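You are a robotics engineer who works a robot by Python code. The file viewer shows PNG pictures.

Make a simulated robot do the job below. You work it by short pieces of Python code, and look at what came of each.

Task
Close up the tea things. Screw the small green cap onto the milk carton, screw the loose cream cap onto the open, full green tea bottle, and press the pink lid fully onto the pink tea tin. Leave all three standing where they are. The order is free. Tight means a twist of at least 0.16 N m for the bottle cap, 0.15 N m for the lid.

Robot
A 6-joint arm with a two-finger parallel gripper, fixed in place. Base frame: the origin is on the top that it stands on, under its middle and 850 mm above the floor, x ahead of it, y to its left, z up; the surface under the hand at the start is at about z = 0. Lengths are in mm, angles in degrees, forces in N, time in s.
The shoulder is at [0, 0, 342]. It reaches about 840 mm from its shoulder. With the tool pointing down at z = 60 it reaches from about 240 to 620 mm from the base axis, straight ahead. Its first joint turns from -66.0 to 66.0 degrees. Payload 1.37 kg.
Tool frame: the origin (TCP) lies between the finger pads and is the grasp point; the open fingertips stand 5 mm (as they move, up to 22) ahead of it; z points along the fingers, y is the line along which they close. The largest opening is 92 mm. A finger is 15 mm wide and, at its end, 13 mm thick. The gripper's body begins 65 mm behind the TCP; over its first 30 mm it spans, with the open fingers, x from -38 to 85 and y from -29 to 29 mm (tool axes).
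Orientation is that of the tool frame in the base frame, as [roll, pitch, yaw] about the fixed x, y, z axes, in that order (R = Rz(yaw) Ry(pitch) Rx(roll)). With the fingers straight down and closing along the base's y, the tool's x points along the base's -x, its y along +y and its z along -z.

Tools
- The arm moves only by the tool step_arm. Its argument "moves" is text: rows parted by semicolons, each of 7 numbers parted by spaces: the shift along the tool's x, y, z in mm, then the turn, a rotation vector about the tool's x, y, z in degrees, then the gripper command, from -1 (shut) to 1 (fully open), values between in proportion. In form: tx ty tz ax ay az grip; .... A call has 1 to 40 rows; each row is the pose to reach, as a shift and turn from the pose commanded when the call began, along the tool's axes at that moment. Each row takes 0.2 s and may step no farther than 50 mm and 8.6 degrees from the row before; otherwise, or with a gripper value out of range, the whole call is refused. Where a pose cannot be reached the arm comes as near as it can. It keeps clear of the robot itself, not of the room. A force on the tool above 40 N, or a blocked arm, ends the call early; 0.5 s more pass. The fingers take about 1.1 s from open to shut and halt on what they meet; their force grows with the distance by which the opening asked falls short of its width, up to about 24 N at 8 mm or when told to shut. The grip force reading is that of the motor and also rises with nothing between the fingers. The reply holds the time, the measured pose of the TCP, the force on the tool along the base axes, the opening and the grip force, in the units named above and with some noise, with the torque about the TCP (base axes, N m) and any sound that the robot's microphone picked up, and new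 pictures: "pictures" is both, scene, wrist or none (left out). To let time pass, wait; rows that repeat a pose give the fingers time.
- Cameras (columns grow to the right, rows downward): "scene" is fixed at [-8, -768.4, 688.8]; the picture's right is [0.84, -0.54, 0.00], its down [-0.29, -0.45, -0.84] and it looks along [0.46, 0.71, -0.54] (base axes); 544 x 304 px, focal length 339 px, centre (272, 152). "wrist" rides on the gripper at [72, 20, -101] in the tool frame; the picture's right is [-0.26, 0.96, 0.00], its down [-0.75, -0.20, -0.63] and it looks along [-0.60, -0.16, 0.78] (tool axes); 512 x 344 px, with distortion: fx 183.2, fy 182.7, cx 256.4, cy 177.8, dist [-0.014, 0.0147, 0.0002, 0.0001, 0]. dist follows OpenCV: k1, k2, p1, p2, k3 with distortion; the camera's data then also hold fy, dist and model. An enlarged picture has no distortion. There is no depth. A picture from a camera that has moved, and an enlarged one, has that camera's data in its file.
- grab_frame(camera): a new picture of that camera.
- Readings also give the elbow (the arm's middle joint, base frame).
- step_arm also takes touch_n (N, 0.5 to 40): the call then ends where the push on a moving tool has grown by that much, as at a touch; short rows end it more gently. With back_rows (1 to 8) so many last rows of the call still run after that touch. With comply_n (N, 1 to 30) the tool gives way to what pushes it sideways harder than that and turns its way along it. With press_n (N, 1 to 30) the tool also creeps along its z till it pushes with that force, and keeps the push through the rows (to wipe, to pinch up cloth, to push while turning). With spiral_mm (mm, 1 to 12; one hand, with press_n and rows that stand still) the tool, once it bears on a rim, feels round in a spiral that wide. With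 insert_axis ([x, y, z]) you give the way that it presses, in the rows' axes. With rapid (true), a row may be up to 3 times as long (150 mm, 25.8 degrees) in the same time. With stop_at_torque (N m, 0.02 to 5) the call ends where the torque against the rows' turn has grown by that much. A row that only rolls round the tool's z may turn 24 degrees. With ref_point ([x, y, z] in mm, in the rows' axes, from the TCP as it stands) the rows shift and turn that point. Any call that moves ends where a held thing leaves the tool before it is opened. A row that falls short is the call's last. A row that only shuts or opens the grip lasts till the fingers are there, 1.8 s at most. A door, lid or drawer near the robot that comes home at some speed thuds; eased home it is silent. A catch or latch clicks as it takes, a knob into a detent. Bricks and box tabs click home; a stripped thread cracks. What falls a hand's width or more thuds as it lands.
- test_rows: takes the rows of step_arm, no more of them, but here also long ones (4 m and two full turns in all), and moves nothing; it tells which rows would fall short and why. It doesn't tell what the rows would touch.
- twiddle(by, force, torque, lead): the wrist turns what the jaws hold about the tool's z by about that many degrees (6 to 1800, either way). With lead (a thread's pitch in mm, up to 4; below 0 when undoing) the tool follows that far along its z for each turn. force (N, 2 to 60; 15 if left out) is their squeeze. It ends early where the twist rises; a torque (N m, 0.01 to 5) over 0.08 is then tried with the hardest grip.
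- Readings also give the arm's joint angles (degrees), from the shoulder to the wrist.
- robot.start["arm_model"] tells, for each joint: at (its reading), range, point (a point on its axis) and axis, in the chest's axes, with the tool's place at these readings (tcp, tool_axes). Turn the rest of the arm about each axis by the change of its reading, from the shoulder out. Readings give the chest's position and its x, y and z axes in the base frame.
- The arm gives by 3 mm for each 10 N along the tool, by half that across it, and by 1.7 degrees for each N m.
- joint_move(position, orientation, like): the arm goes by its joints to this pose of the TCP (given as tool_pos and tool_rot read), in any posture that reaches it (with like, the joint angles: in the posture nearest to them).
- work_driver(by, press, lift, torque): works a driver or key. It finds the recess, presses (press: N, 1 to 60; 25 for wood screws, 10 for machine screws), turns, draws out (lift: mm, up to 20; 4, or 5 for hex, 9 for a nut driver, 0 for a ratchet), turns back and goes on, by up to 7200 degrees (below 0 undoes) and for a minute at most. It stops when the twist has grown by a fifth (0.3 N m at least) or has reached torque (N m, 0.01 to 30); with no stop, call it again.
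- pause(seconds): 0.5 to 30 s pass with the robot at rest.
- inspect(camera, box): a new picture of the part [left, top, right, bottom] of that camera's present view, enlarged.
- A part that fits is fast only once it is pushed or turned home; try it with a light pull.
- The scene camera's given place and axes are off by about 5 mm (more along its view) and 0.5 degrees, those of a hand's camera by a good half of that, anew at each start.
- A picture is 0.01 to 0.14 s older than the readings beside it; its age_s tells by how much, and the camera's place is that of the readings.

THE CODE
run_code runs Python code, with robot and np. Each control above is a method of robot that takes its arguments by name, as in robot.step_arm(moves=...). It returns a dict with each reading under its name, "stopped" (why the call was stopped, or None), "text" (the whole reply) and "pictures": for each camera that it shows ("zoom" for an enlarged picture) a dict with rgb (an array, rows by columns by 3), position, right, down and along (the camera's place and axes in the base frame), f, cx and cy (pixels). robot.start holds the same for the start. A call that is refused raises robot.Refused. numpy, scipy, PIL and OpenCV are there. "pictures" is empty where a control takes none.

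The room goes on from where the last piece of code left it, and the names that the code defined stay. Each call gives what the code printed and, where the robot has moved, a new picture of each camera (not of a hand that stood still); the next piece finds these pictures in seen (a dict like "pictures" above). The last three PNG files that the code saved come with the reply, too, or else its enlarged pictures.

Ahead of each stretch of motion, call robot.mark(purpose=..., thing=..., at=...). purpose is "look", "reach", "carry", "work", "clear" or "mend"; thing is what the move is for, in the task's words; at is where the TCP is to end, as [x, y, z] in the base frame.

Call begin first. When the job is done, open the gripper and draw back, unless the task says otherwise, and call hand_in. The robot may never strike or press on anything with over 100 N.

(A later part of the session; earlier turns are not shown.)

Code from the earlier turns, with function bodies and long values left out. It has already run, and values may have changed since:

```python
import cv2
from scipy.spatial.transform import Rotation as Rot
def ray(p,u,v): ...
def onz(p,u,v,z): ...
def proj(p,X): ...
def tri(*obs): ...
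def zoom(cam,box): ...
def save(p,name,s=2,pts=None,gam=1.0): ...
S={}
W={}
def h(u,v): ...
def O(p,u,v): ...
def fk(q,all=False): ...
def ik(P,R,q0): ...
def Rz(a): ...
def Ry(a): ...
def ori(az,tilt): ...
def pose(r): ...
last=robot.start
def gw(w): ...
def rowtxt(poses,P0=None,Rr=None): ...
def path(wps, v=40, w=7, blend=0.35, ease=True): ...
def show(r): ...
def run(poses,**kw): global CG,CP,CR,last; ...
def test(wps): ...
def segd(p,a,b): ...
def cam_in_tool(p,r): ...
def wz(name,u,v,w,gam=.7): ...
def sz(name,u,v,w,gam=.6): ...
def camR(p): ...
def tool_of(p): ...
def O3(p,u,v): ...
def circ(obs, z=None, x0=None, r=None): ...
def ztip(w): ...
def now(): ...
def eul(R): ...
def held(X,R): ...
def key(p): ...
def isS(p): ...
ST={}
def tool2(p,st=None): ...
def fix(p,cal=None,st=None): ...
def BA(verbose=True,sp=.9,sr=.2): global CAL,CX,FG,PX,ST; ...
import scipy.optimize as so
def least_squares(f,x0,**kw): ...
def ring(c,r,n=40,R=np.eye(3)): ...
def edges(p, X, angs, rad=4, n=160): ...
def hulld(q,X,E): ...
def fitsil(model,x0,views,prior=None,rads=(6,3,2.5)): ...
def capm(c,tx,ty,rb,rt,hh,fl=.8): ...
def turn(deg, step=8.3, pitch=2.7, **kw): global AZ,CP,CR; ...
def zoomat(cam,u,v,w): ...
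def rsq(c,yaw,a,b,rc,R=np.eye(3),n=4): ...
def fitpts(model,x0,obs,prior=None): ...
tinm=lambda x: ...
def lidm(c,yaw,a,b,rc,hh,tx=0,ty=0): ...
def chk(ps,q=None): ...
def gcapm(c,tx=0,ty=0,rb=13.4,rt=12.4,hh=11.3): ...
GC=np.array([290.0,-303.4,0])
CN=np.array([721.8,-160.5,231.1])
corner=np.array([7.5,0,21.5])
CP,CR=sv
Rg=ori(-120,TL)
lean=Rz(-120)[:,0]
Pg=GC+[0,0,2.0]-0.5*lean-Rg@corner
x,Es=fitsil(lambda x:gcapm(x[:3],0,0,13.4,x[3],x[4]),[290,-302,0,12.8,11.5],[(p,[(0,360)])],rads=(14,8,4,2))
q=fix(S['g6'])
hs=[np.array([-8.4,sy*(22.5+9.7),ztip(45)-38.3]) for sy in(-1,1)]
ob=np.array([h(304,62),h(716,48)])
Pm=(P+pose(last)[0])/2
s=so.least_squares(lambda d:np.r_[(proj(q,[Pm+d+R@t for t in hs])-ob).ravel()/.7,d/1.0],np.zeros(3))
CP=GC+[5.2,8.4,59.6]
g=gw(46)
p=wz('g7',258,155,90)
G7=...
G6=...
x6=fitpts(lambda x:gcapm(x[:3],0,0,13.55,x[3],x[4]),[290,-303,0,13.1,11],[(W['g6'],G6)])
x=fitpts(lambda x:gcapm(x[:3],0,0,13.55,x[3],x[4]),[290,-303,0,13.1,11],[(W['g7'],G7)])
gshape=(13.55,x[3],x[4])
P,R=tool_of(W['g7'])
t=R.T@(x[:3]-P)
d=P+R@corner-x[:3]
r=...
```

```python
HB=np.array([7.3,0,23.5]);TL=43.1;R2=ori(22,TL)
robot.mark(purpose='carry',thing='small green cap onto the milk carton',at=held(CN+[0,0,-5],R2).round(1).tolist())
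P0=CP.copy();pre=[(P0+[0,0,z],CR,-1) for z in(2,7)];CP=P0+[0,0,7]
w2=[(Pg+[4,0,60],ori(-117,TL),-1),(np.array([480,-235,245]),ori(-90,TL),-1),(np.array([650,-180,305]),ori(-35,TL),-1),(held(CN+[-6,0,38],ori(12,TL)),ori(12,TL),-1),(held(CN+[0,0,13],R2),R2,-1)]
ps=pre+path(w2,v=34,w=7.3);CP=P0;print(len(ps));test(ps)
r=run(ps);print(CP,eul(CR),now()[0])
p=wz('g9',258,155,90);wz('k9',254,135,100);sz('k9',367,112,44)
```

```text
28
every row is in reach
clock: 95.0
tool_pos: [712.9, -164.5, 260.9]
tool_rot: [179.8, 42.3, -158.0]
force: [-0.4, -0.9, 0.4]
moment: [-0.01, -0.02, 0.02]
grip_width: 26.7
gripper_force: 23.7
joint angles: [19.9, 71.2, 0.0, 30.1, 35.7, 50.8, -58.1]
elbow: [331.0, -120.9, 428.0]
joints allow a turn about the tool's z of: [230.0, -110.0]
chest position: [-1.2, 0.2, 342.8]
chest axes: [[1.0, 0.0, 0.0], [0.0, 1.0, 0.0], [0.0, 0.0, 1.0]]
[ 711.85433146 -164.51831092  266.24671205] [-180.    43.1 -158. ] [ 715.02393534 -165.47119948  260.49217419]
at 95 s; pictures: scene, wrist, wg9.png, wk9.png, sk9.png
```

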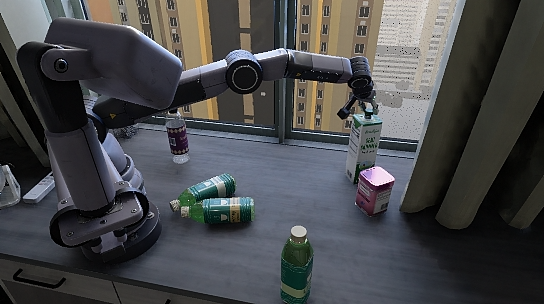

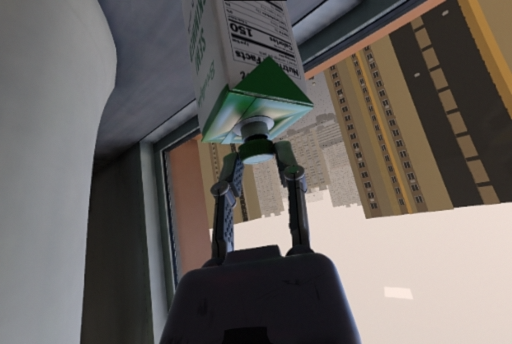

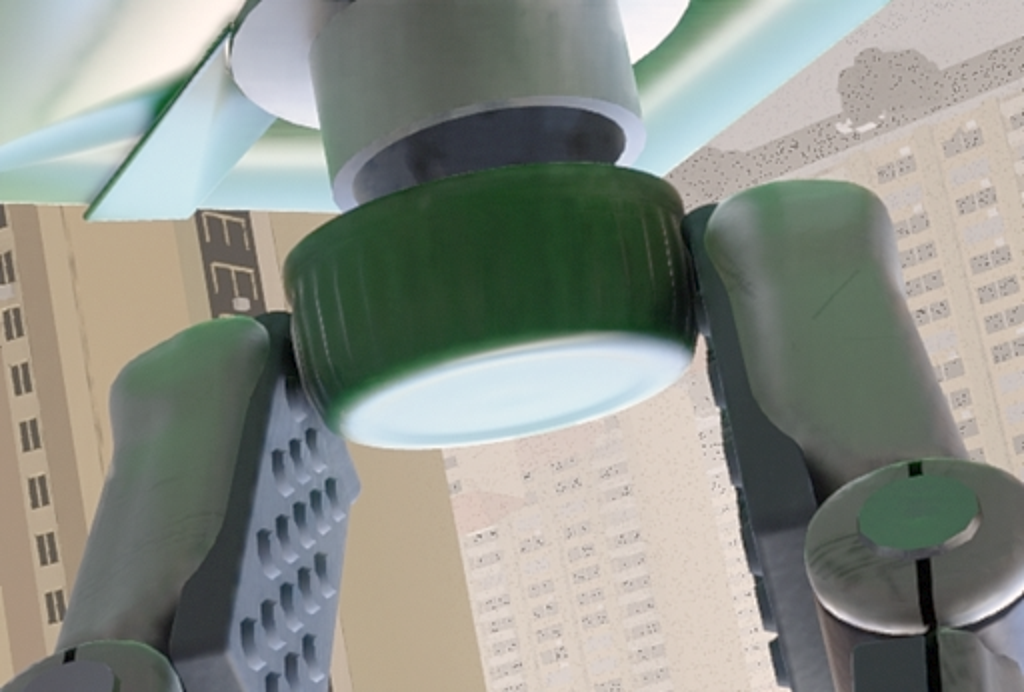

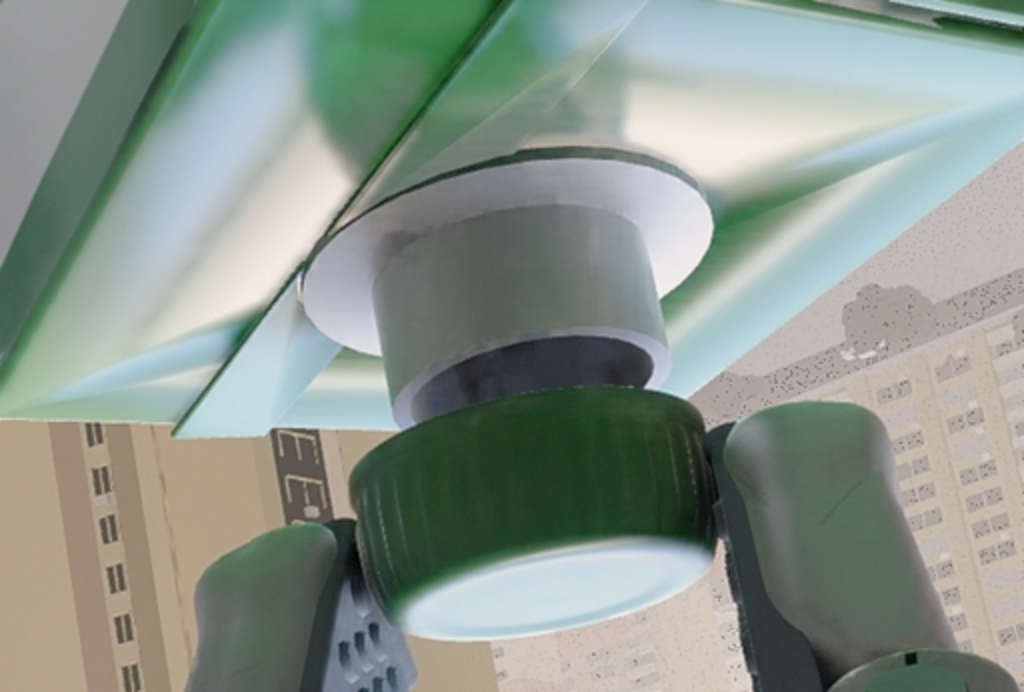

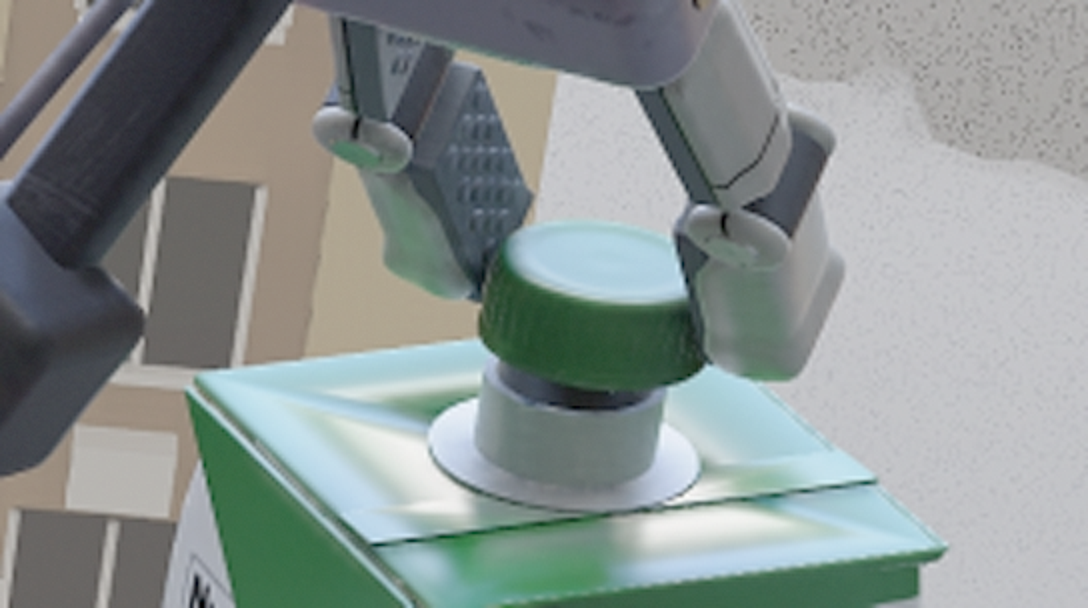

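```python
Pw,Rw=tool_of(W['g9']);print(eul(Rw))
def neckm(c,r=11.2,hh=10.2): return np.r_[ring(c,r,90),ring(np.array(c)-[0,0,hh],r,90)]
gW=(W['g9'],[(283,275),(305,238),(390,196),(490,169),(570,162),(650,172),(682,203),(690,366),(630,406),(530,437),(420,449),(345,438),(302,385),(699,320)])
gS=(S['k9'],[(570,221),(520,228),(490,260),(478,325),(495,356),(550,381),(620,391),(680,381),(705,363),(640,227)])
nW=(W['k9'],[(392,410),(408,383),(460,350),(540,329),(600,325),(655,335),(672,360),(664,384),(400,428)])
fW=(W['k9'],[(302,290),(325,245),(420,187),(520,162),(620,161),(690,186),(713,225),(695,270),(665,296),(320,327),(375,356)])
fS=(S['k9'],[(428,443),(445,413),(470,399),(700,468),(690,443),(665,423),(680,494),(590,510),(500,497),(445,470)])
nS=(S['carton'],[(563,184),(568,247),(498,212),(634,218),(520,192),(612,196),(520,235),(612,240)])
print('neck: wrist / scene / both')
fitpts(lambda x:ring(x[:3],x[3],90),[*CN,11.2],[nW,nS])
n=fitpts(lambda x:ring(x[:3],x[3],90),[*(CN-[0,0,10]),17],[fW,fS])
fitpts(lambda x:ring([x[0],x[1],n[2]],x[2],90),[*CN[:2],17],[fS])
print('cap')
c=fitpts(lambda x:gcapm(x[:3],0,0,*gshape),CN+[0,0,7.5],[gW,gS])
c1=fitpts(lambda x:gcapm(x[:3],x[3],x[4],*gshape),[*c,0,0],[gW])
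c2=fitpts(lambda x:gcapm(x[:3],x[3],x[4],*gshape),[*c,0,0],[gW,gS])
fitpts(lambda x:gcapm([x[0],x[1],c[2]],x[2],x[3],*gshape),[*c[:2],0,0],[gS])
print('cap in tool',Rw.T@(c-Pw),Rw.T@(c1[:3]-Pw),'cap-neck',c[:2]-n[:2])
fitpts(lambda x:ring(x[:3],16.6,90),CN-[0,0,10],[fW])
```

```text
[ 179.69   42.11 -158.2 ]
neck: wrist / scene / both
[ 720.29 -161.18  233.78   10.5 ] [2.04, 5.12]
[ 721.44 -160.85  223.4    15.68] [2.94, 5.75]
[ 718.15 -163.24   15.96] [0.35]
cap
[ 722.46 -162.16  238.31] [2.59, 5.4]
[ 7.2494e+02 -1.6143e+02  2.3774e+02  1.3000e-01  1.0500e+00] [0.51]
[ 7.2107e+02 -1.6254e+02  2.3862e+02 -2.9000e-01  2.8800e+00] [2.66, 5.0]
[ 718.61 -164.42   -1.05    1.62] [0.46]
cap in tool [ 8.84051817  0.19907771 21.91166239] [ 7.30727692 -0.05807053 24.05723899] cap-neck [ 1.0143985  -1.31128957]
[ 729.15 -158.76  220.21] [0.41]
at 95 s; pictures: none, as the robot has not moved
```

```python
p=wz('k9w',258,108,150)
save(p,'wk9w.png',gam=.6,pts=proj(fix(p),[PX[k] for k in('k1','k2','k3','k4','flap')]))
```

```text
at 95 s; pictures: wk9w.png
```

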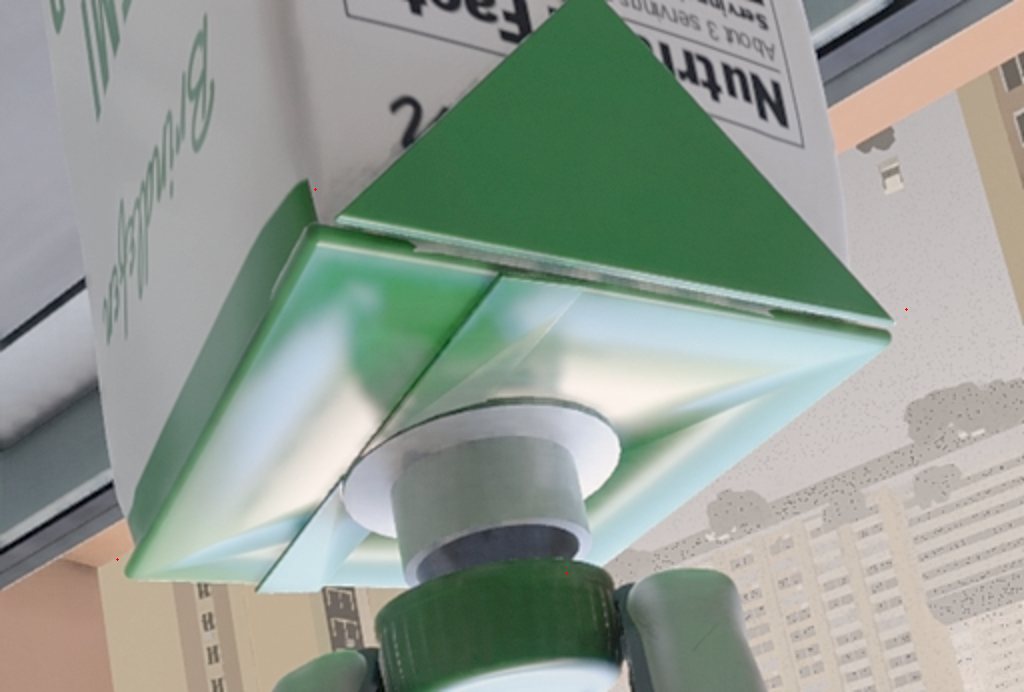

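```python
kk=key(W['k9']);c0=np.array([722.,-160.6,220.9])
cor=[((W['k9w'],(313,226)),(S['carton'],(469,389)),'k1'),((W['k9w'],(890,337)),(S['k9'],(197,377)),'k2'),((W['k9w'],(126,575)),(S['k9'],(947,550)),'k4'),
     ((W['k9w'],(257,592)),(S['k9'],(877,481)),None),((W['k9w'],(503,274)),(S['k9'],(372,545)),None)]
X0=[onz(fix(b[0]),*h(*b[1]),219.5) for a,b,k in cor]
Eo=lambda o:np.array([h(*uv) for uv in o[1]])
def res(x):
    st={kk:x[:6]};F={id(p):fix(p,None,st) for p in(W['k9'],W['g9'],W['k9w'],S['k9'],S['carton'])}
    fc=c0+x[6:9];rf,rn,hn=16.05+x[9],11+x[10],10.2+x[11];cc=fc+[0,0,17.5]+x[12:15];sc_=1+x[17]
    M=gcapm(cc,x[15],x[16],*(np.array(gshape)*sc_))
    out=[x[:3]/3,x[3:6]/.25,x[6:9]/1.5,[x[17]/.01,(2*gshape[1]*sc_-26.8)/.3],x[15:17]/3]
    for o,X,s in[(fW,ring(fc,rf,90),.7),(fS,ring(fc,rf,90),.5),(nW,ring(fc+[0,0,hn],rn,90),.7),(nS,ring(fc+[0,0,hn],rn,90),.6),(gW,M,.7),(gS,M,.6)]:
        out.append(hulld(F[id(o[0])],X,Eo(o))/s)
    K=np.array(X0)+x[18:].reshape(-1,3)
    for (a,b,k),X in zip(cor,K):
        for o,s in((a,2.),(b,1.)): out.append((proj(F[id(o[0])],X)[0]-h(*o[1]))/s)
    out.append((K[:,2]-K[:,2].mean())/.5)
    return np.concatenate(out)
s=so.least_squares(res,np.zeros(33));x=s.x;sd=np.sqrt(np.diag(np.linalg.inv(s.jac.T@s.jac)))
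print('cost',s.cost,len(s.fun));print('station',x[:6].round(2),'flange',(c0+x[6:9]).round(2),x[9:12].round(2),'scale',x[17])
print('cap - flange',(x[12:15]+[0,0,17.5]).round(2),'sd',sd[12:15].round(2),'tilt',x[15:17].round(2),sd[15:17].round(2))
ST[kk]=x[:6];Pw,Rw=tool2(W['k9']);cc=c0+x[6:9]+[0,0,17.5]+x[12:15];print('tool',Pw,eul(Rw),'HB',Rw.T@(cc-Pw));xk=x
```

```text
cost 38.875631933763216 100
station [-2.36  0.04 -1.64 -0.1   0.09  0.07] flange [ 722.03 -159.99  220.89] [-0.03 -0.09 -0.31] scale -0.00490156370846787
cap - flange [-0.16 -1.6  15.44] sd [0.24 0.11 0.12] tilt [-0.1   1.17] [0.29 0.29]
tool [ 712.66076328 -165.42735645  258.85367487] [ 179.77   41.98 -158.08] HB [ 7.64408959  0.02952355 23.41935471]
at 95 s; pictures: none, as the robot has not moved
```

```python
CP=Pw.copy();CR=Rot.from_euler('xyz',[179.77,42.1,-158.08],degrees=True).as_matrix()
HB=np.array([7.6,0,23.45]);KC=np.array([722.03,-160.0,230.8]);R2=ori(22,43.1)
zs=[4.8,3.5,2.3]+list(np.arange(1.2,-10,-1.0))
r=run([(held(KC+[0,0,z],R2),R2,-1) for z in zs],touch_n=2.5)
print('sank',260.9-r['tool_pos'][2]-5.5-.2)
wz('k10',254,135,100);sz('k10',367,112,44)
```

```text
clock: 97.2
tool_pos: [714.5, -161.6, 255.7]
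tool_rot: [180.0, 43.4, -157.9]
force: [0.1, 0.4, 0.2]
moment: [-0.03, 0.0, -0.02]
grip_width: 26.7
gripper_force: 23.9
joint angles: [19.8, 70.1, 0.0, 34.1, 38.4, 47.6, -61.2]
elbow: [324.4, -119.2, 434.3]
joints allow a turn about the tool's z of: [230.0, -110.0]
chest position: [-1.2, 0.2, 342.8]
chest axes: [[1.0, 0.0, 0.0], [0.0, 1.0, 0.0], [0.0, 0.0, 1.0]]
stopped in row 8: the force on the tool changed by as much as was asked; the commanded pose now lies on the row's line, as far along as the tool got
sank -0.5000000000000113
at 97 s; pictures: scene, wrist, wk10.png, sk10.png
```

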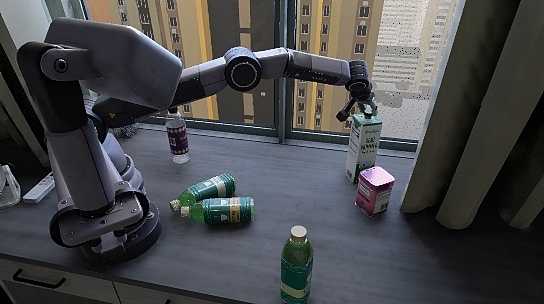

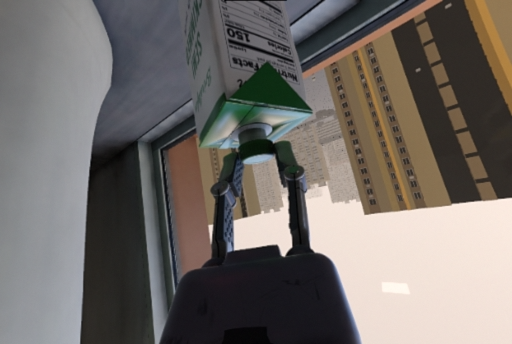

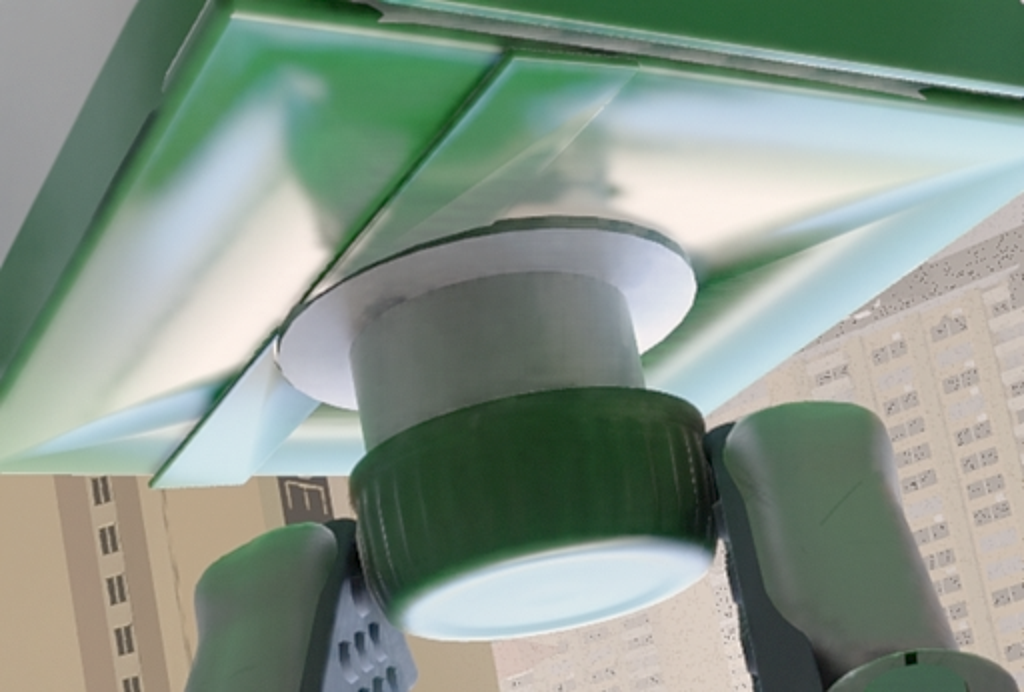

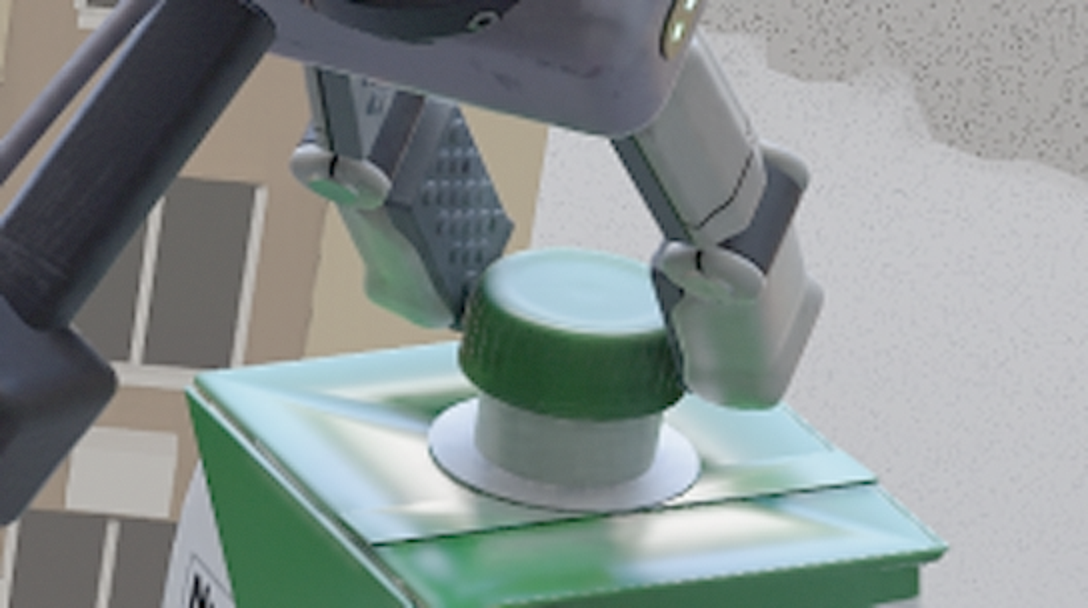

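```python
def flange_in_tool(p,x0):
    x,Es=fitsil(lambda x:ring(x,16.02,90),x0,[(p,[(100,215),(-55,45)])],rads=(9,4,2,1.5))
    P,R=tool2(p);return x,x-(P+R@HB),Es
x,d9,Es=flange_in_tool(W['k9'],[722.03,-160,220.9]);print('before: flange-cap',d9)
f10=(W['k10'],[(279,352),(300,312),(400,258),(510,231),(600,227),(670,248),(696,287),(678,328),(642,353),(300,387),(358,410)])
a=fitpts(lambda x:ring(x,16.02,90),[722,-160,221],[f10]);P,R=tool2(W['k10']);print('manual',a-P-R@HB)
x,d10,Es=flange_in_tool(W['k10'],a);print('now: flange-cap',d10);save(W['k10'],'e1.png',pts=Es[0],gam=.7)
for k,z,x0 in(('k9',236.33,[721.9,-161.6]),('k10',220.9-d10[2]+(d9[2]+15.44),[723,-158.7])):
    x,Es=fitsil(lambda x:gcapm([x[0],x[1],z],0,1.1*(k=='k9'),*gshape),x0,[(S[k],[(65,285)])],rads=(4,2,1.5));print(k,z,x-[722.03,-160])
save(S['k10'],'e2.png',pts=Es[0],gam=.7)
```

```text
[ 722.19 -160.03  220.79] [(41, 0.02)] sd [0.14 0.04 0.06]
before: flange-cap [  0.25124851   1.56138231 -15.55270265]
[ 723.93 -158.08  221.45] [0.51]
manual [ -0.23135526  -0.91686751 -10.48554526]
[ 723.86 -158.22  221.53] [(36, 0.23)] sd [0.16 0.05 0.07]
now: flange-cap [ -0.30697895  -1.05795361 -10.4058366 ]
[ 722.09 -161.59] [(99, 0.28)] sd [0.05 0.04]
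k9 236.33 [ 0.06247084 -1.58538349]
[ 722.78 -158.84] [(93, 0.25)] sd [0.04 0.04]
k10 231.19313395099397 [0.75006945 1.15740851]
at 97 s; pictures: e1.png, e2.png
```

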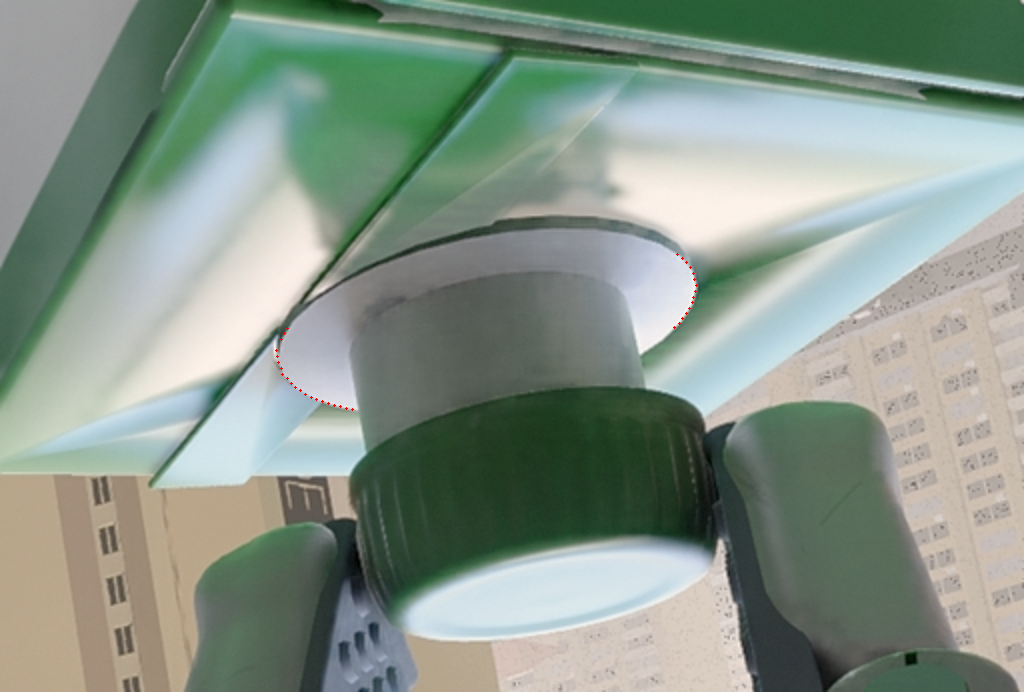

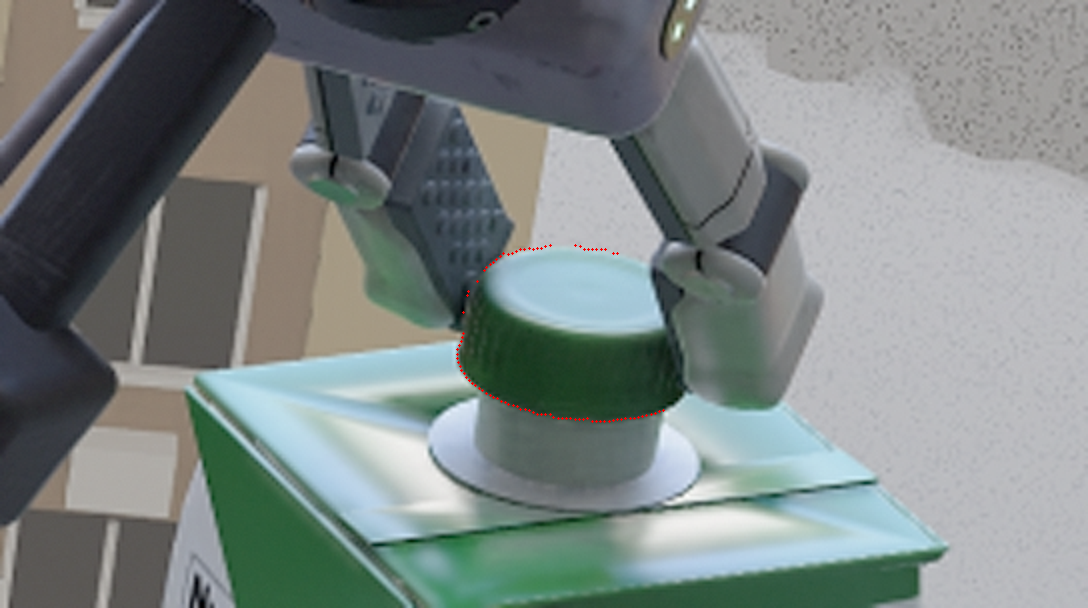

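```python
CR=R2.copy();CP=held(KC+[.45,1.1,.4],R2)
zs=[.9,.8,.3]+list(np.arange(-.5,-10,-1.0))
r=run([(held(KC+[0,0,z],R2),R2,-1) for z in zs],touch_n=2.5)
print('sank',255.7-r['tool_pos'][2]-.4)
wz('k11',254,135,100);sz('k11',367,112,44)
```

```text
clock: 99.5
tool_pos: [713.3, -164.0, 251.9]
tool_rot: [-179.6, 43.4, -157.6]
force: [-0.4, 0.7, 1.0]
moment: [-0.15, -0.08, 0.01]
grip_width: 26.7
gripper_force: 23.7
joint angles: [19.9, 70.1, 0.0, 34.6, 38.6, 47.1, -61.9]
elbow: [324.4, -119.2, 434.3]
joints allow a turn about the tool's z of: [230.0, -110.0]
chest position: [-1.2, 0.2, 342.8]
chest axes: [[1.0, 0.0, 0.0], [0.0, 1.0, 0.0], [0.0, 0.0, 1.0]]
stopped in row 9: the force on the tool changed by as much as was asked; the commanded pose now lies on the row's line, as far along as the tool got
sank 3.399999999999983
at 99 s; pictures: scene, wrist, wk11.png, sk11.png
```

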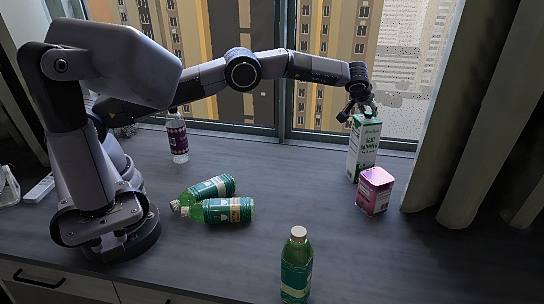

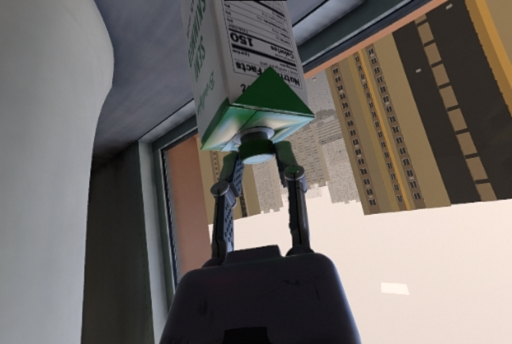

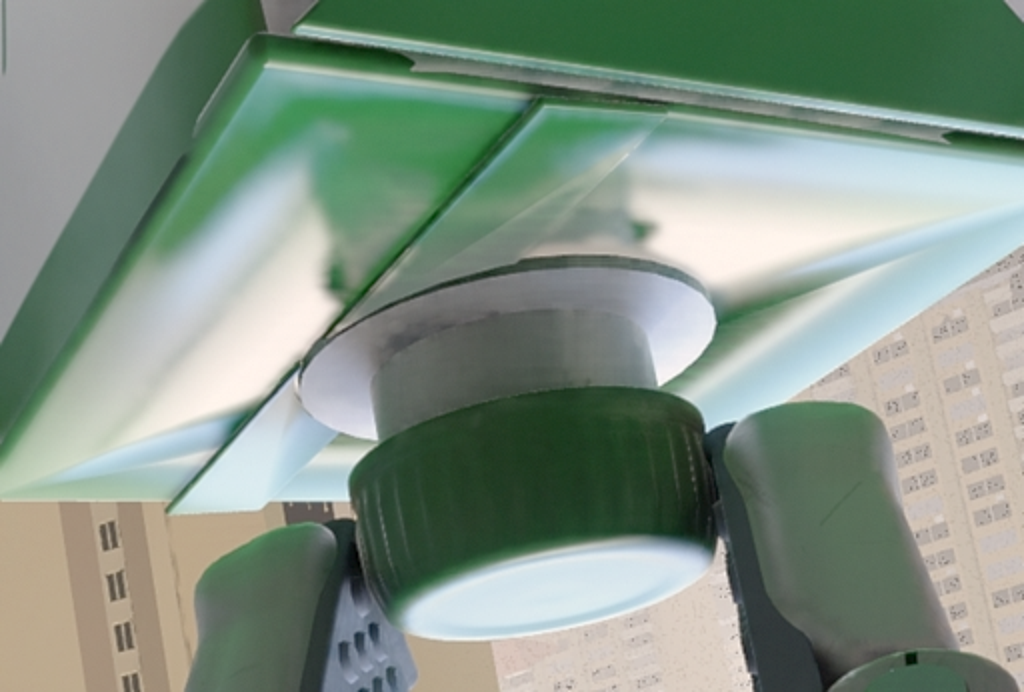

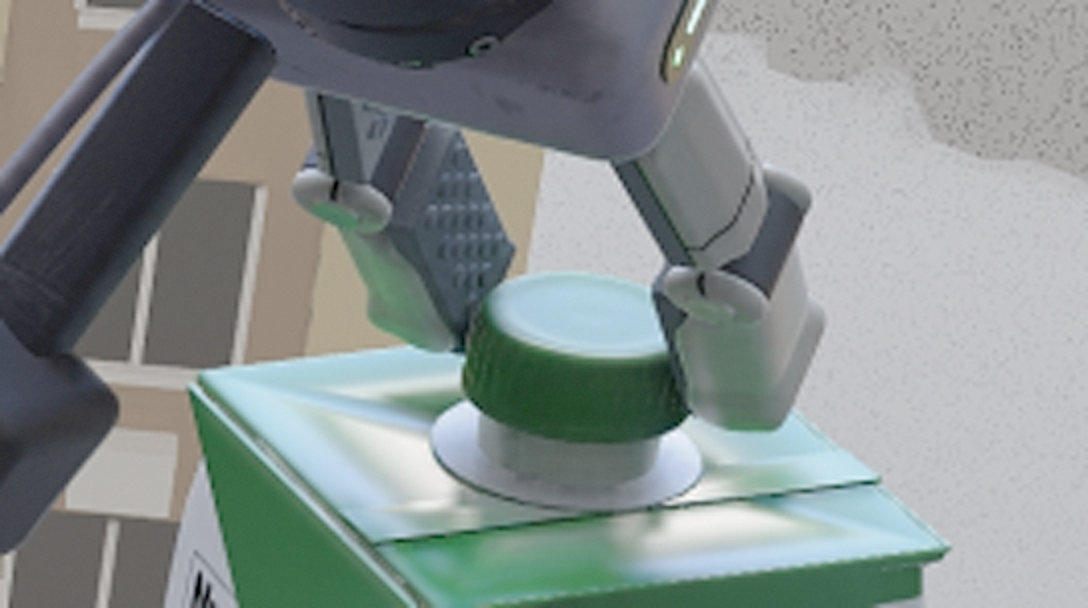

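```python
x,d11,Es=flange_in_tool(W['k11'],tool2(W['k11'])[0]+R2@HB-[0,0,7]);print(d11)
CR=R2.copy();CP=held(KC+[0,0,-3],R2);AZ=22
robot.mark(purpose='work',thing='screw the green cap onto the milk carton',at=held(KC+[0,0,-4],ori(-48,43.1)).round(1).tolist())
r=turn(70,step=7,pitch=3,press_n=5,stop_at_torque=0.12)
p=wz('k12',254,135,100);sz('k12',367,112,44)
P,R=tool2(p);x,d12,Es=flange_in_tool(p,P+R@HB-[0,0,6]);print(d12)
```

```text
[ 723.76 -159.6   223.1 ] [(32, 0.16)] sd [0.18 0.05 0.07]
[ 0.48934623  0.18797396 -7.88106359]
clock: 102.1
tool_pos: [717.0, -152.3, 250.3]
tool_rot: [-179.7, 43.3, 132.4]
force: [0.5, -2.4, 3.4]
moment: [-0.31, 0.06, 0.03]
grip_width: 26.7
gripper_force: 23.9
joint angles: [4.9, 70.6, 0.0, 33.6, -38.9, 48.2, 62.1]
elbow: [345.6, -31.8, 430.8]
joints allow a turn about the tool's z of: [110.0, -230.0]
chest position: [-1.2, 0.2, 342.8]
chest axes: [[1.0, 0.0, 0.0001], [0.0, 1.0, 0.0], [-0.0001, 0.0, 1.0]]
turned 70 az -48 cap bottom [ 724.  -160.2  228. ]
[ 723.47 -160.82  223.19] [(30, 0.19)] sd [0.11 0.17 0.07]
[ 0.24340084 -0.43218137 -7.21432343]
at 102 s; pictures: scene, wrist, wk12.png, sk12.png
```

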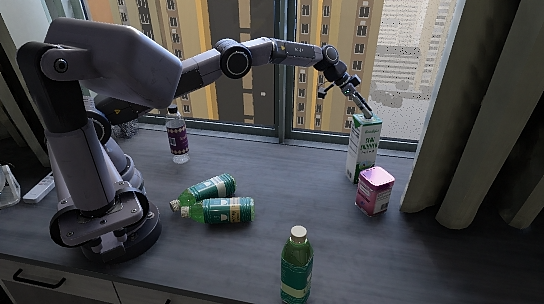

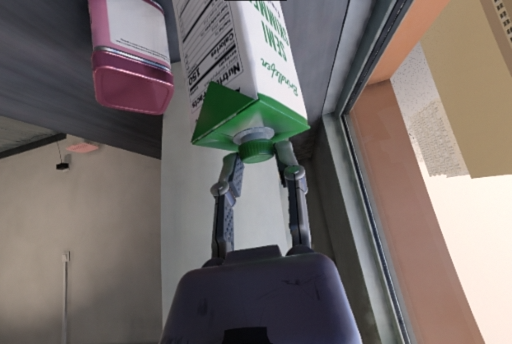

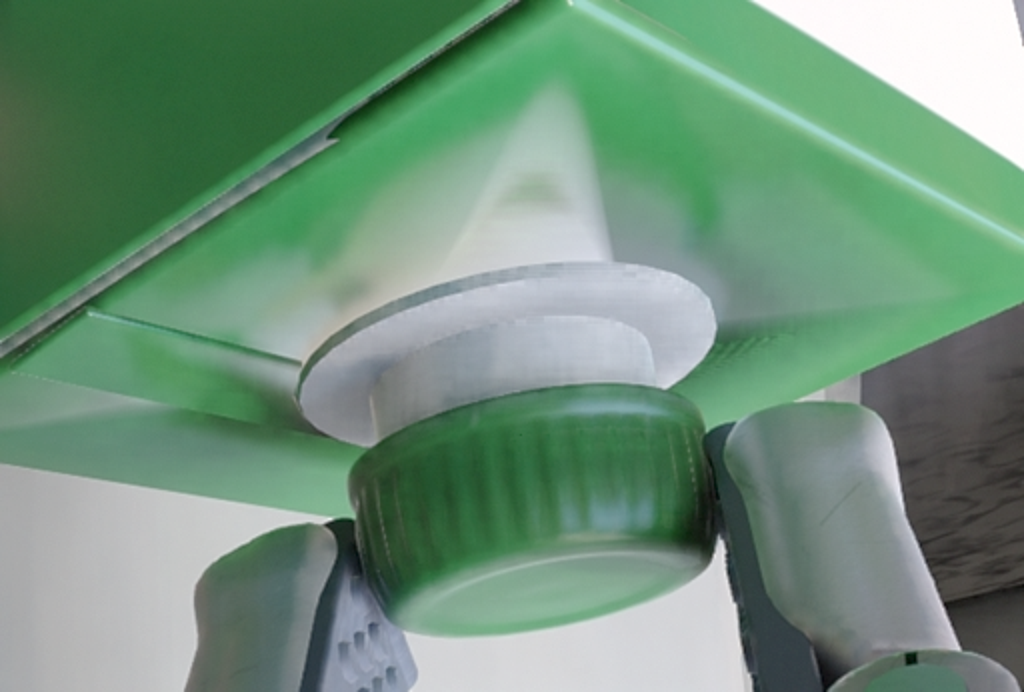

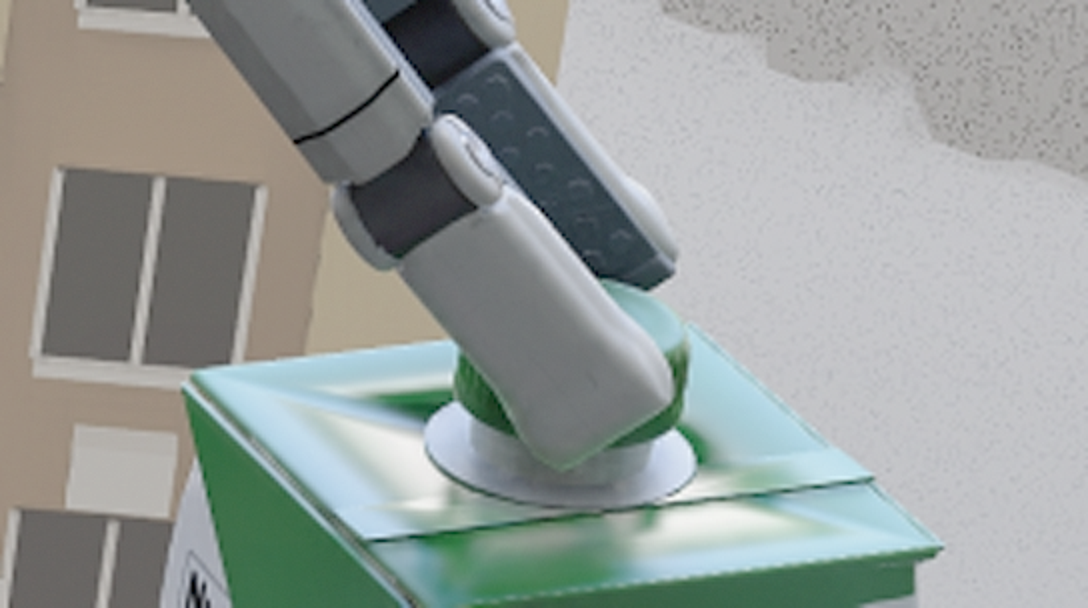

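```python
FL=np.array([722.03,-160,220.9]);TL=43.1;GAP=7.1;TOT=70;A0=24
def carton_yaw():
    s=zoomat('scene',367,112,44);g0=cv2.cvtColor(S['k9']['rgb'],cv2.COLOR_RGB2GRAY);g1=cv2.cvtColor(s['rgb'],cv2.COLOR_RGB2GRAY)
    p0=np.array([h(195,385),h(940,552)],np.float32)
    p1,st,e=cv2.calcOpticalFlowPyrLK(g0,g1,p0[:,None],None,winSize=(21,21),maxLevel=1)
    q=fix(s);A=[onz(q,*u,219.5) for u in p0];B=[onz(q,*u,219.5) for u in p1[:,0]]
    an=lambda L:np.degrees(np.arctan2(*(L[1]-L[0])[1::-1]))
    return round(float(an(B)-an(A)),1),((B[0]+B[1]-A[0]-A[1])/2)[:2].round(1)
def back(rise=0.):
    global CP,CR,AZ,GAP
    g=gw(39);c=CP+CR@HB;c2=c+[0,0,rise]
    n=int(np.ceil((A0-AZ)/8.3+.6));wt=np.ones(n);wt[0]=wt[-1]=.7;an=AZ+np.cumsum(wt)/wt.sum()*(A0-AZ)
    ps=[(held(c2,CR),CR,-1),(held(c2,CR),CR,g)]+[(held(c2,ori(a,TL)),ori(a,TL),g) for a in an]
    r=run(ps);AZ=A0;return r
def look(name):
    p=wz(name,254,140,100);P,R=tool2(p)
    cp,E1=fitsil(lambda x:gcapm(x,0,0,*gshape),P+R@HB,[(p,[(0,360)])],rads=(12,6,3,2))
    f,d,E2=flange_in_tool(p,cp-[0,0,GAP])
    save(p,'w'+name+'.png',pts=np.r_[E1[0],E2[0]],gam=.7)
    print('cap off',(cp-P-R@HB).round(2),'flange off',d.round(2),'gap',round(cp[2]-f[2],2),'carton',carton_yaw())
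    return cp-P-R@HB,d
def show(r): print('t',r['clock'],r['tool_pos'],r['tool_rot'],'F',r['force'],'M',r['moment'],'w',r['grip_width'],r['gripper_force'],'|',r['stopped'],[l for l in r['text'].split('\n') if 'heard' in l])
r=back(rise=1.8)
o,d=look('k13')
```

```text
t 105.1 [712.4, -163.8, 250.3] [180.0, 43.4, -156.0] F [0.7, 0.6, -0.3] M [0.02, 0.02, 0.0] w 39.1 0.1 | None []
[ 724.31 -158.75  230.22] [(154, 0.26)] sd [0.11 0.04 0.04]
[ 724.41 -158.76  223.34] [(32, 0.13)] sd [0.17 0.05 0.06]
cap off [0.91 0.22 0.61] flange off [ 1.    0.21 -6.27] gap 6.88 carton (-0.2, array([0. , 0.3]))
at 105 s; pictures: scene, wrist, wk13.png
```

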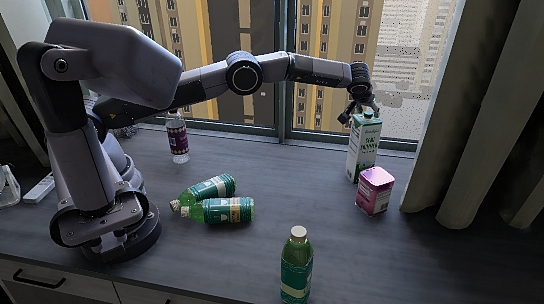

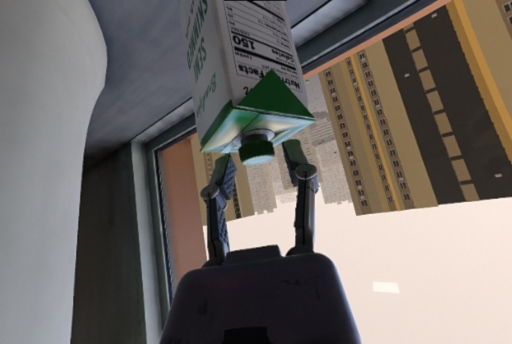

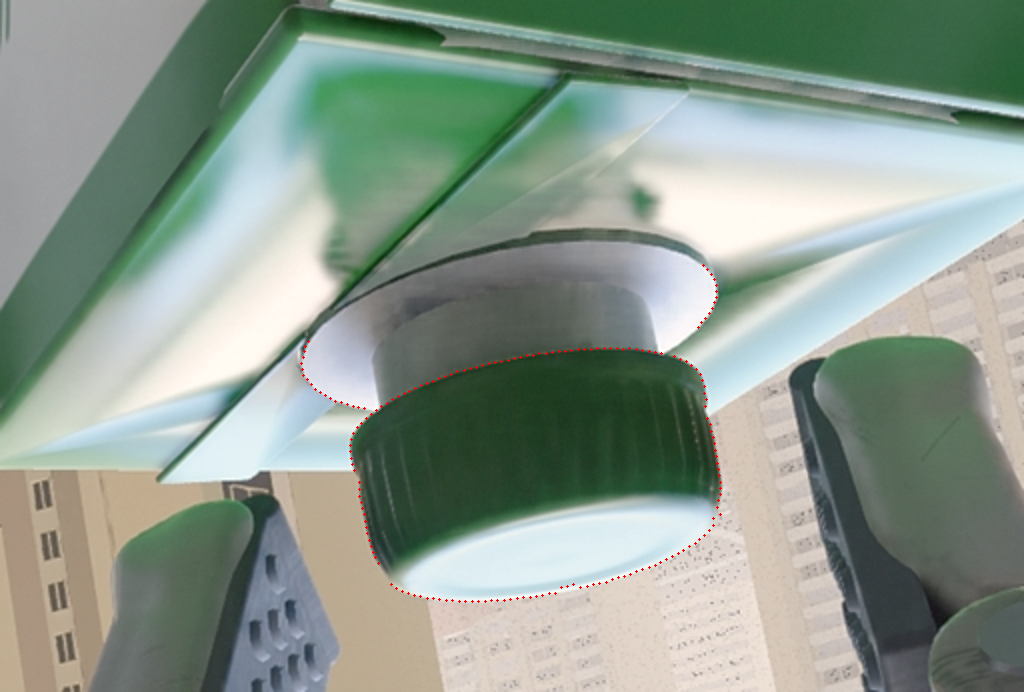

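```python
GAP=6.9;A1=-49
def stroke(o,down=2.0,tq=0.1,step=7.5):
    global CP,CR,AZ,AX,TOT
    AX=CP+CR@HB+o;hb=CR.T@(AX-CP);deg=AZ-A1
    n=int(np.ceil(deg/step+.8));wt=np.ones(n);wt[0]=.5;wt[-1]=.7;an=np.cumsum(wt)/wt.sum()*deg
    ps=[(CP.copy(),CR,-1)]+[(AX-[0,0,down+3.3*a/360]-ori(AZ-a,TL)@hb,ori(AZ-a,TL),-1) for a in an]
    r=run(ps,stop_at_torque=tq)
    if r['stopped']: deg=AZ-((r['tool_rot'][2])%360-180)
    AZ-=deg;TOT+=deg;AX=AX-[0,0,3.3*deg/360];print('total',round(TOT));return r
def back(down=2.0):
    global AZ
    g=gw(39);n=int(np.ceil((A0-AZ)/8.3+.6));wt=np.ones(n);wt[0]=wt[-1]=.7;an=AZ+np.cumsum(wt)/wt.sum()*(A0-AZ)
    up=CP+[0,0,down]
    r=run([(up,CR,g),(up,CR,g),(up,CR,g)]+[(held(AX,ori(a,TL)),ori(a,TL),g) for a in an]);AZ=A0;return r
for i in range(3):
    r=stroke(o,down=3,tq=.12)
    yaw,sh=carton_yaw();print('carton',yaw,sh)
    if r['stopped'] or abs(yaw)>4: sz('kx',367,112,44);wz('kx',254,140,100);break
    r=back(3)
    o,d=look('k14');GAP=o[2]-d[2]
    if r['stopped'] or np.abs(o).max()>2 or GAP<3.8: break
```

```text
t 108.4 [716.1, -150.4, 249.6] [179.7, 43.7, 131.1] F [-2.2, -0.6, 5.3] M [-0.08, 0.04, -0.01] w 26.7 23.9 | None []
total 143
carton -1.4 [1.2 1.5]
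t 111.3 [714.4, -163.1, 248.6] [179.6, 43.3, -155.9] F [-0.1, 0.3, 0.0] M [-0.01, 0.0, 0.01] w 39.0 0.1 | None []
[ 723.7  -158.8   228.08] [(152, 0.49)] sd [0.15 0.04 0.06]
[ 724.1  -158.76  221.86] [(32, 0.2)] sd [0.17 0.05 0.06]
cap off [-0.51  0.72  0.97] flange off [-0.1   0.77 -5.26] gap 6.22 carton (-1.3, array([-0.2,  0.8]))
t 114.9 [715.2, -152.3, 249.1] [179.6, 43.4, 131.2] F [0.7, -1.8, 2.5] M [-0.29, 0.06, -0.01] w 27.4 24.0 | None []
total 216
carton -1.4 [-0.4  1.3]
t 117.9 [714.4, -164.4, 252.0] [-179.9, 43.6, -155.8] F [-0.5, -0.4, 0.0] M [0.0, 0.02, -0.01] w 39.0 0.0 | None []
[ 724.74 -158.71  227.61] [(154, 0.27)] sd [0.11 0.04 0.04]
[ 725.39 -158.47  222.11] [(30, 0.02)] sd [0.16 0.05 0.06]
cap off [ 0.1  -0.   -1.33] flange off [ 0.75  0.25 -6.83] gap 5.5 carton (-1.6, array([-0. ,  0.8]))
t 121.2 [716.5, -151.6, 250.5] [-179.9, 43.6, 131.3] F [-1.7, -1.5, 5.5] M [-0.23, 0.21, 0.02] w 27.2 24.0 | None []
total 289
carton -2.3 [0.1 1.3]
t 124.3 [713.0, -163.7, 249.3] [-180.0, 43.5, -155.8] F [0.6, -0.9, 0.4] M [0.01, 0.01, 0.0] w 39.3 0.1 | None []
[ 723.38 -158.87  226.76] [(157, 0.49)] sd [0.15 0.05 0.06]
[ 723.22 -158.86  222.42] [(28, 0.02)] sd [0.16 0.05 0.06]
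cap off [ 0.86  0.7  -0.18] flange off [ 0.69  0.71 -4.52] gap 4.34 carton (-2.3, array([0.1, 1.2]))
at 124 s; pictures: scene, wrist, wk14.png
```

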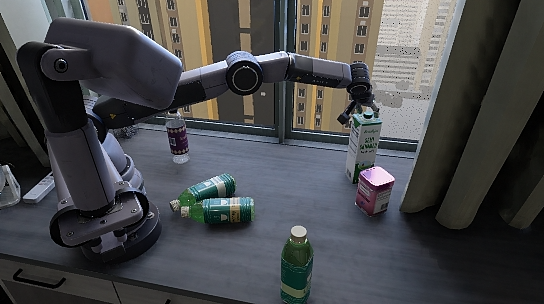

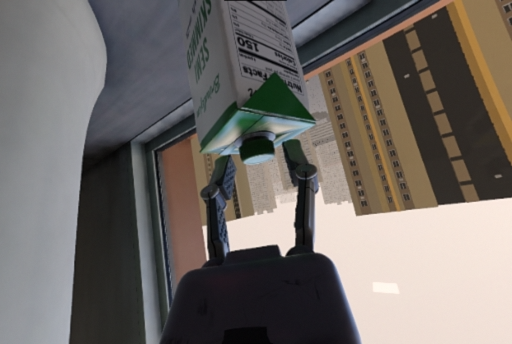

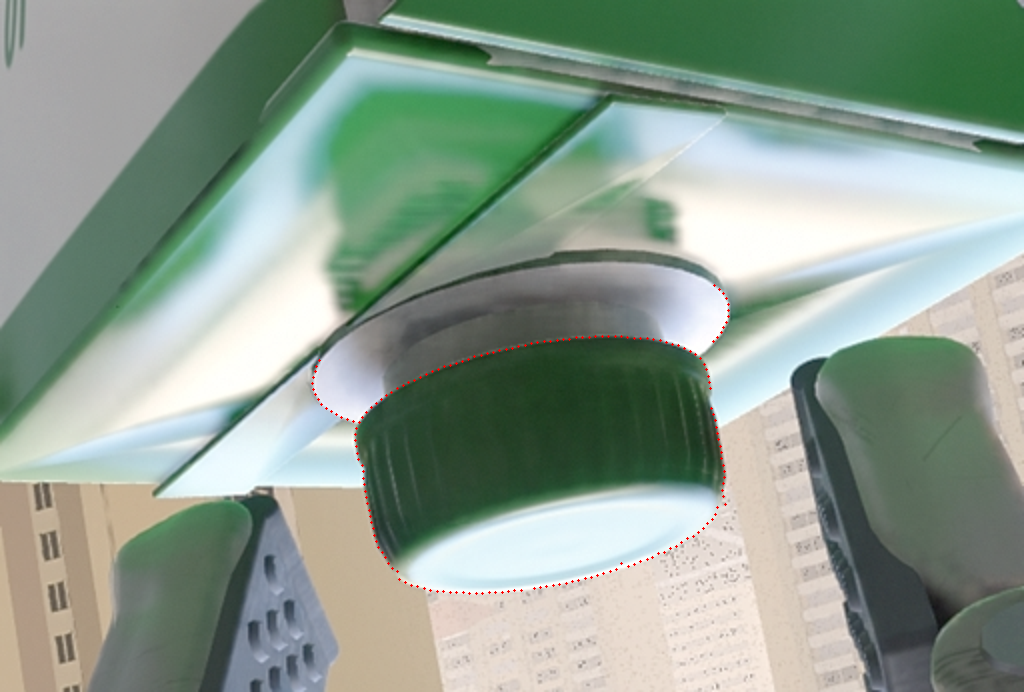

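```python
for i in range(3):
    r=stroke(o*.6,down=6,tq=.11,step=6.5)
    yaw,sh=carton_yaw();print('carton',yaw,sh)
    if r['stopped'] or abs(yaw)>5.5 or r['moment'][2]>.08: sz('kx',367,112,44);wz('kx',254,140,100);break
    r=back(6)
    o,d=look('k14');GAP=o[2]-d[2]
    if r['stopped'] or np.abs(o).max()>2.2 or GAP<2.4: break
```

```text
t 127.9 [716.2, -151.8, 248.1] [-179.7, 43.9, 131.5] F [-3.1, -1.7, 8.2] M [-0.38, 0.14, -0.02] w 27.2 23.5 | None []
total 362
carton -2.9 [0.2 1.5]
t 130.9 [714.8, -163.3, 248.2] [180.0, 43.2, -156.4] F [1.2, 0.3, -1.0] M [0.02, 0.01, -0.01] w 39.3 0.1 | None []
[ 723.66 -158.02  226.19] [(157, 0.24)] sd [0.09 0.03 0.03]
[ 723.92 -157.98  222.48] [(28, 0.22)] sd [0.16 0.05 0.06]
cap off [-0.09  0.63  0.01] flange off [ 0.16  0.67 -3.7 ] gap 3.71 carton (-2.9, array([0.1, 1.5]))
t 134.7 [716.5, -150.8, 247.6] [-179.8, 43.8, 131.2] F [-3.0, -2.2, 8.6] M [-0.28, 0.16, 0.03] w 27.2 24.2 | None []
total 435
carton -4.3 [0.1 2. ]
t 137.8 [714.9, -163.1, 246.6] [179.9, 43.3, -156.0] F [0.4, -0.9, 0.0] M [0.03, 0.01, 0.03] w 39.2 0.1 | None []
[ 723.78 -158.21  225.69] [(153, 0.25)] sd [0.1  0.03 0.04]
[ 723.95 -158.2   222.79] [(27, 0.26)] sd [0.17 0.06 0.07]
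cap off [-0.3   0.6   0.04] flange off [-0.12  0.61 -2.86] gap 2.9 carton (-4.4, array([-0.4,  1.9]))
t 139.4 [714.1, -160.1, 248.1] [179.9, 43.6, -160.4] F [0.6, 1.5, 0.1] M [-0.01, 0.04, -0.03] w 27.0 23.8 | stopped in row 4: the torque grew by the amount asked; the commanded pose is now the measured one []
total 439
carton -2.3 [-1.6 -0.1]
at 139 s; pictures: scene, wrist, wk14.png, skx.png, wkx.png
```

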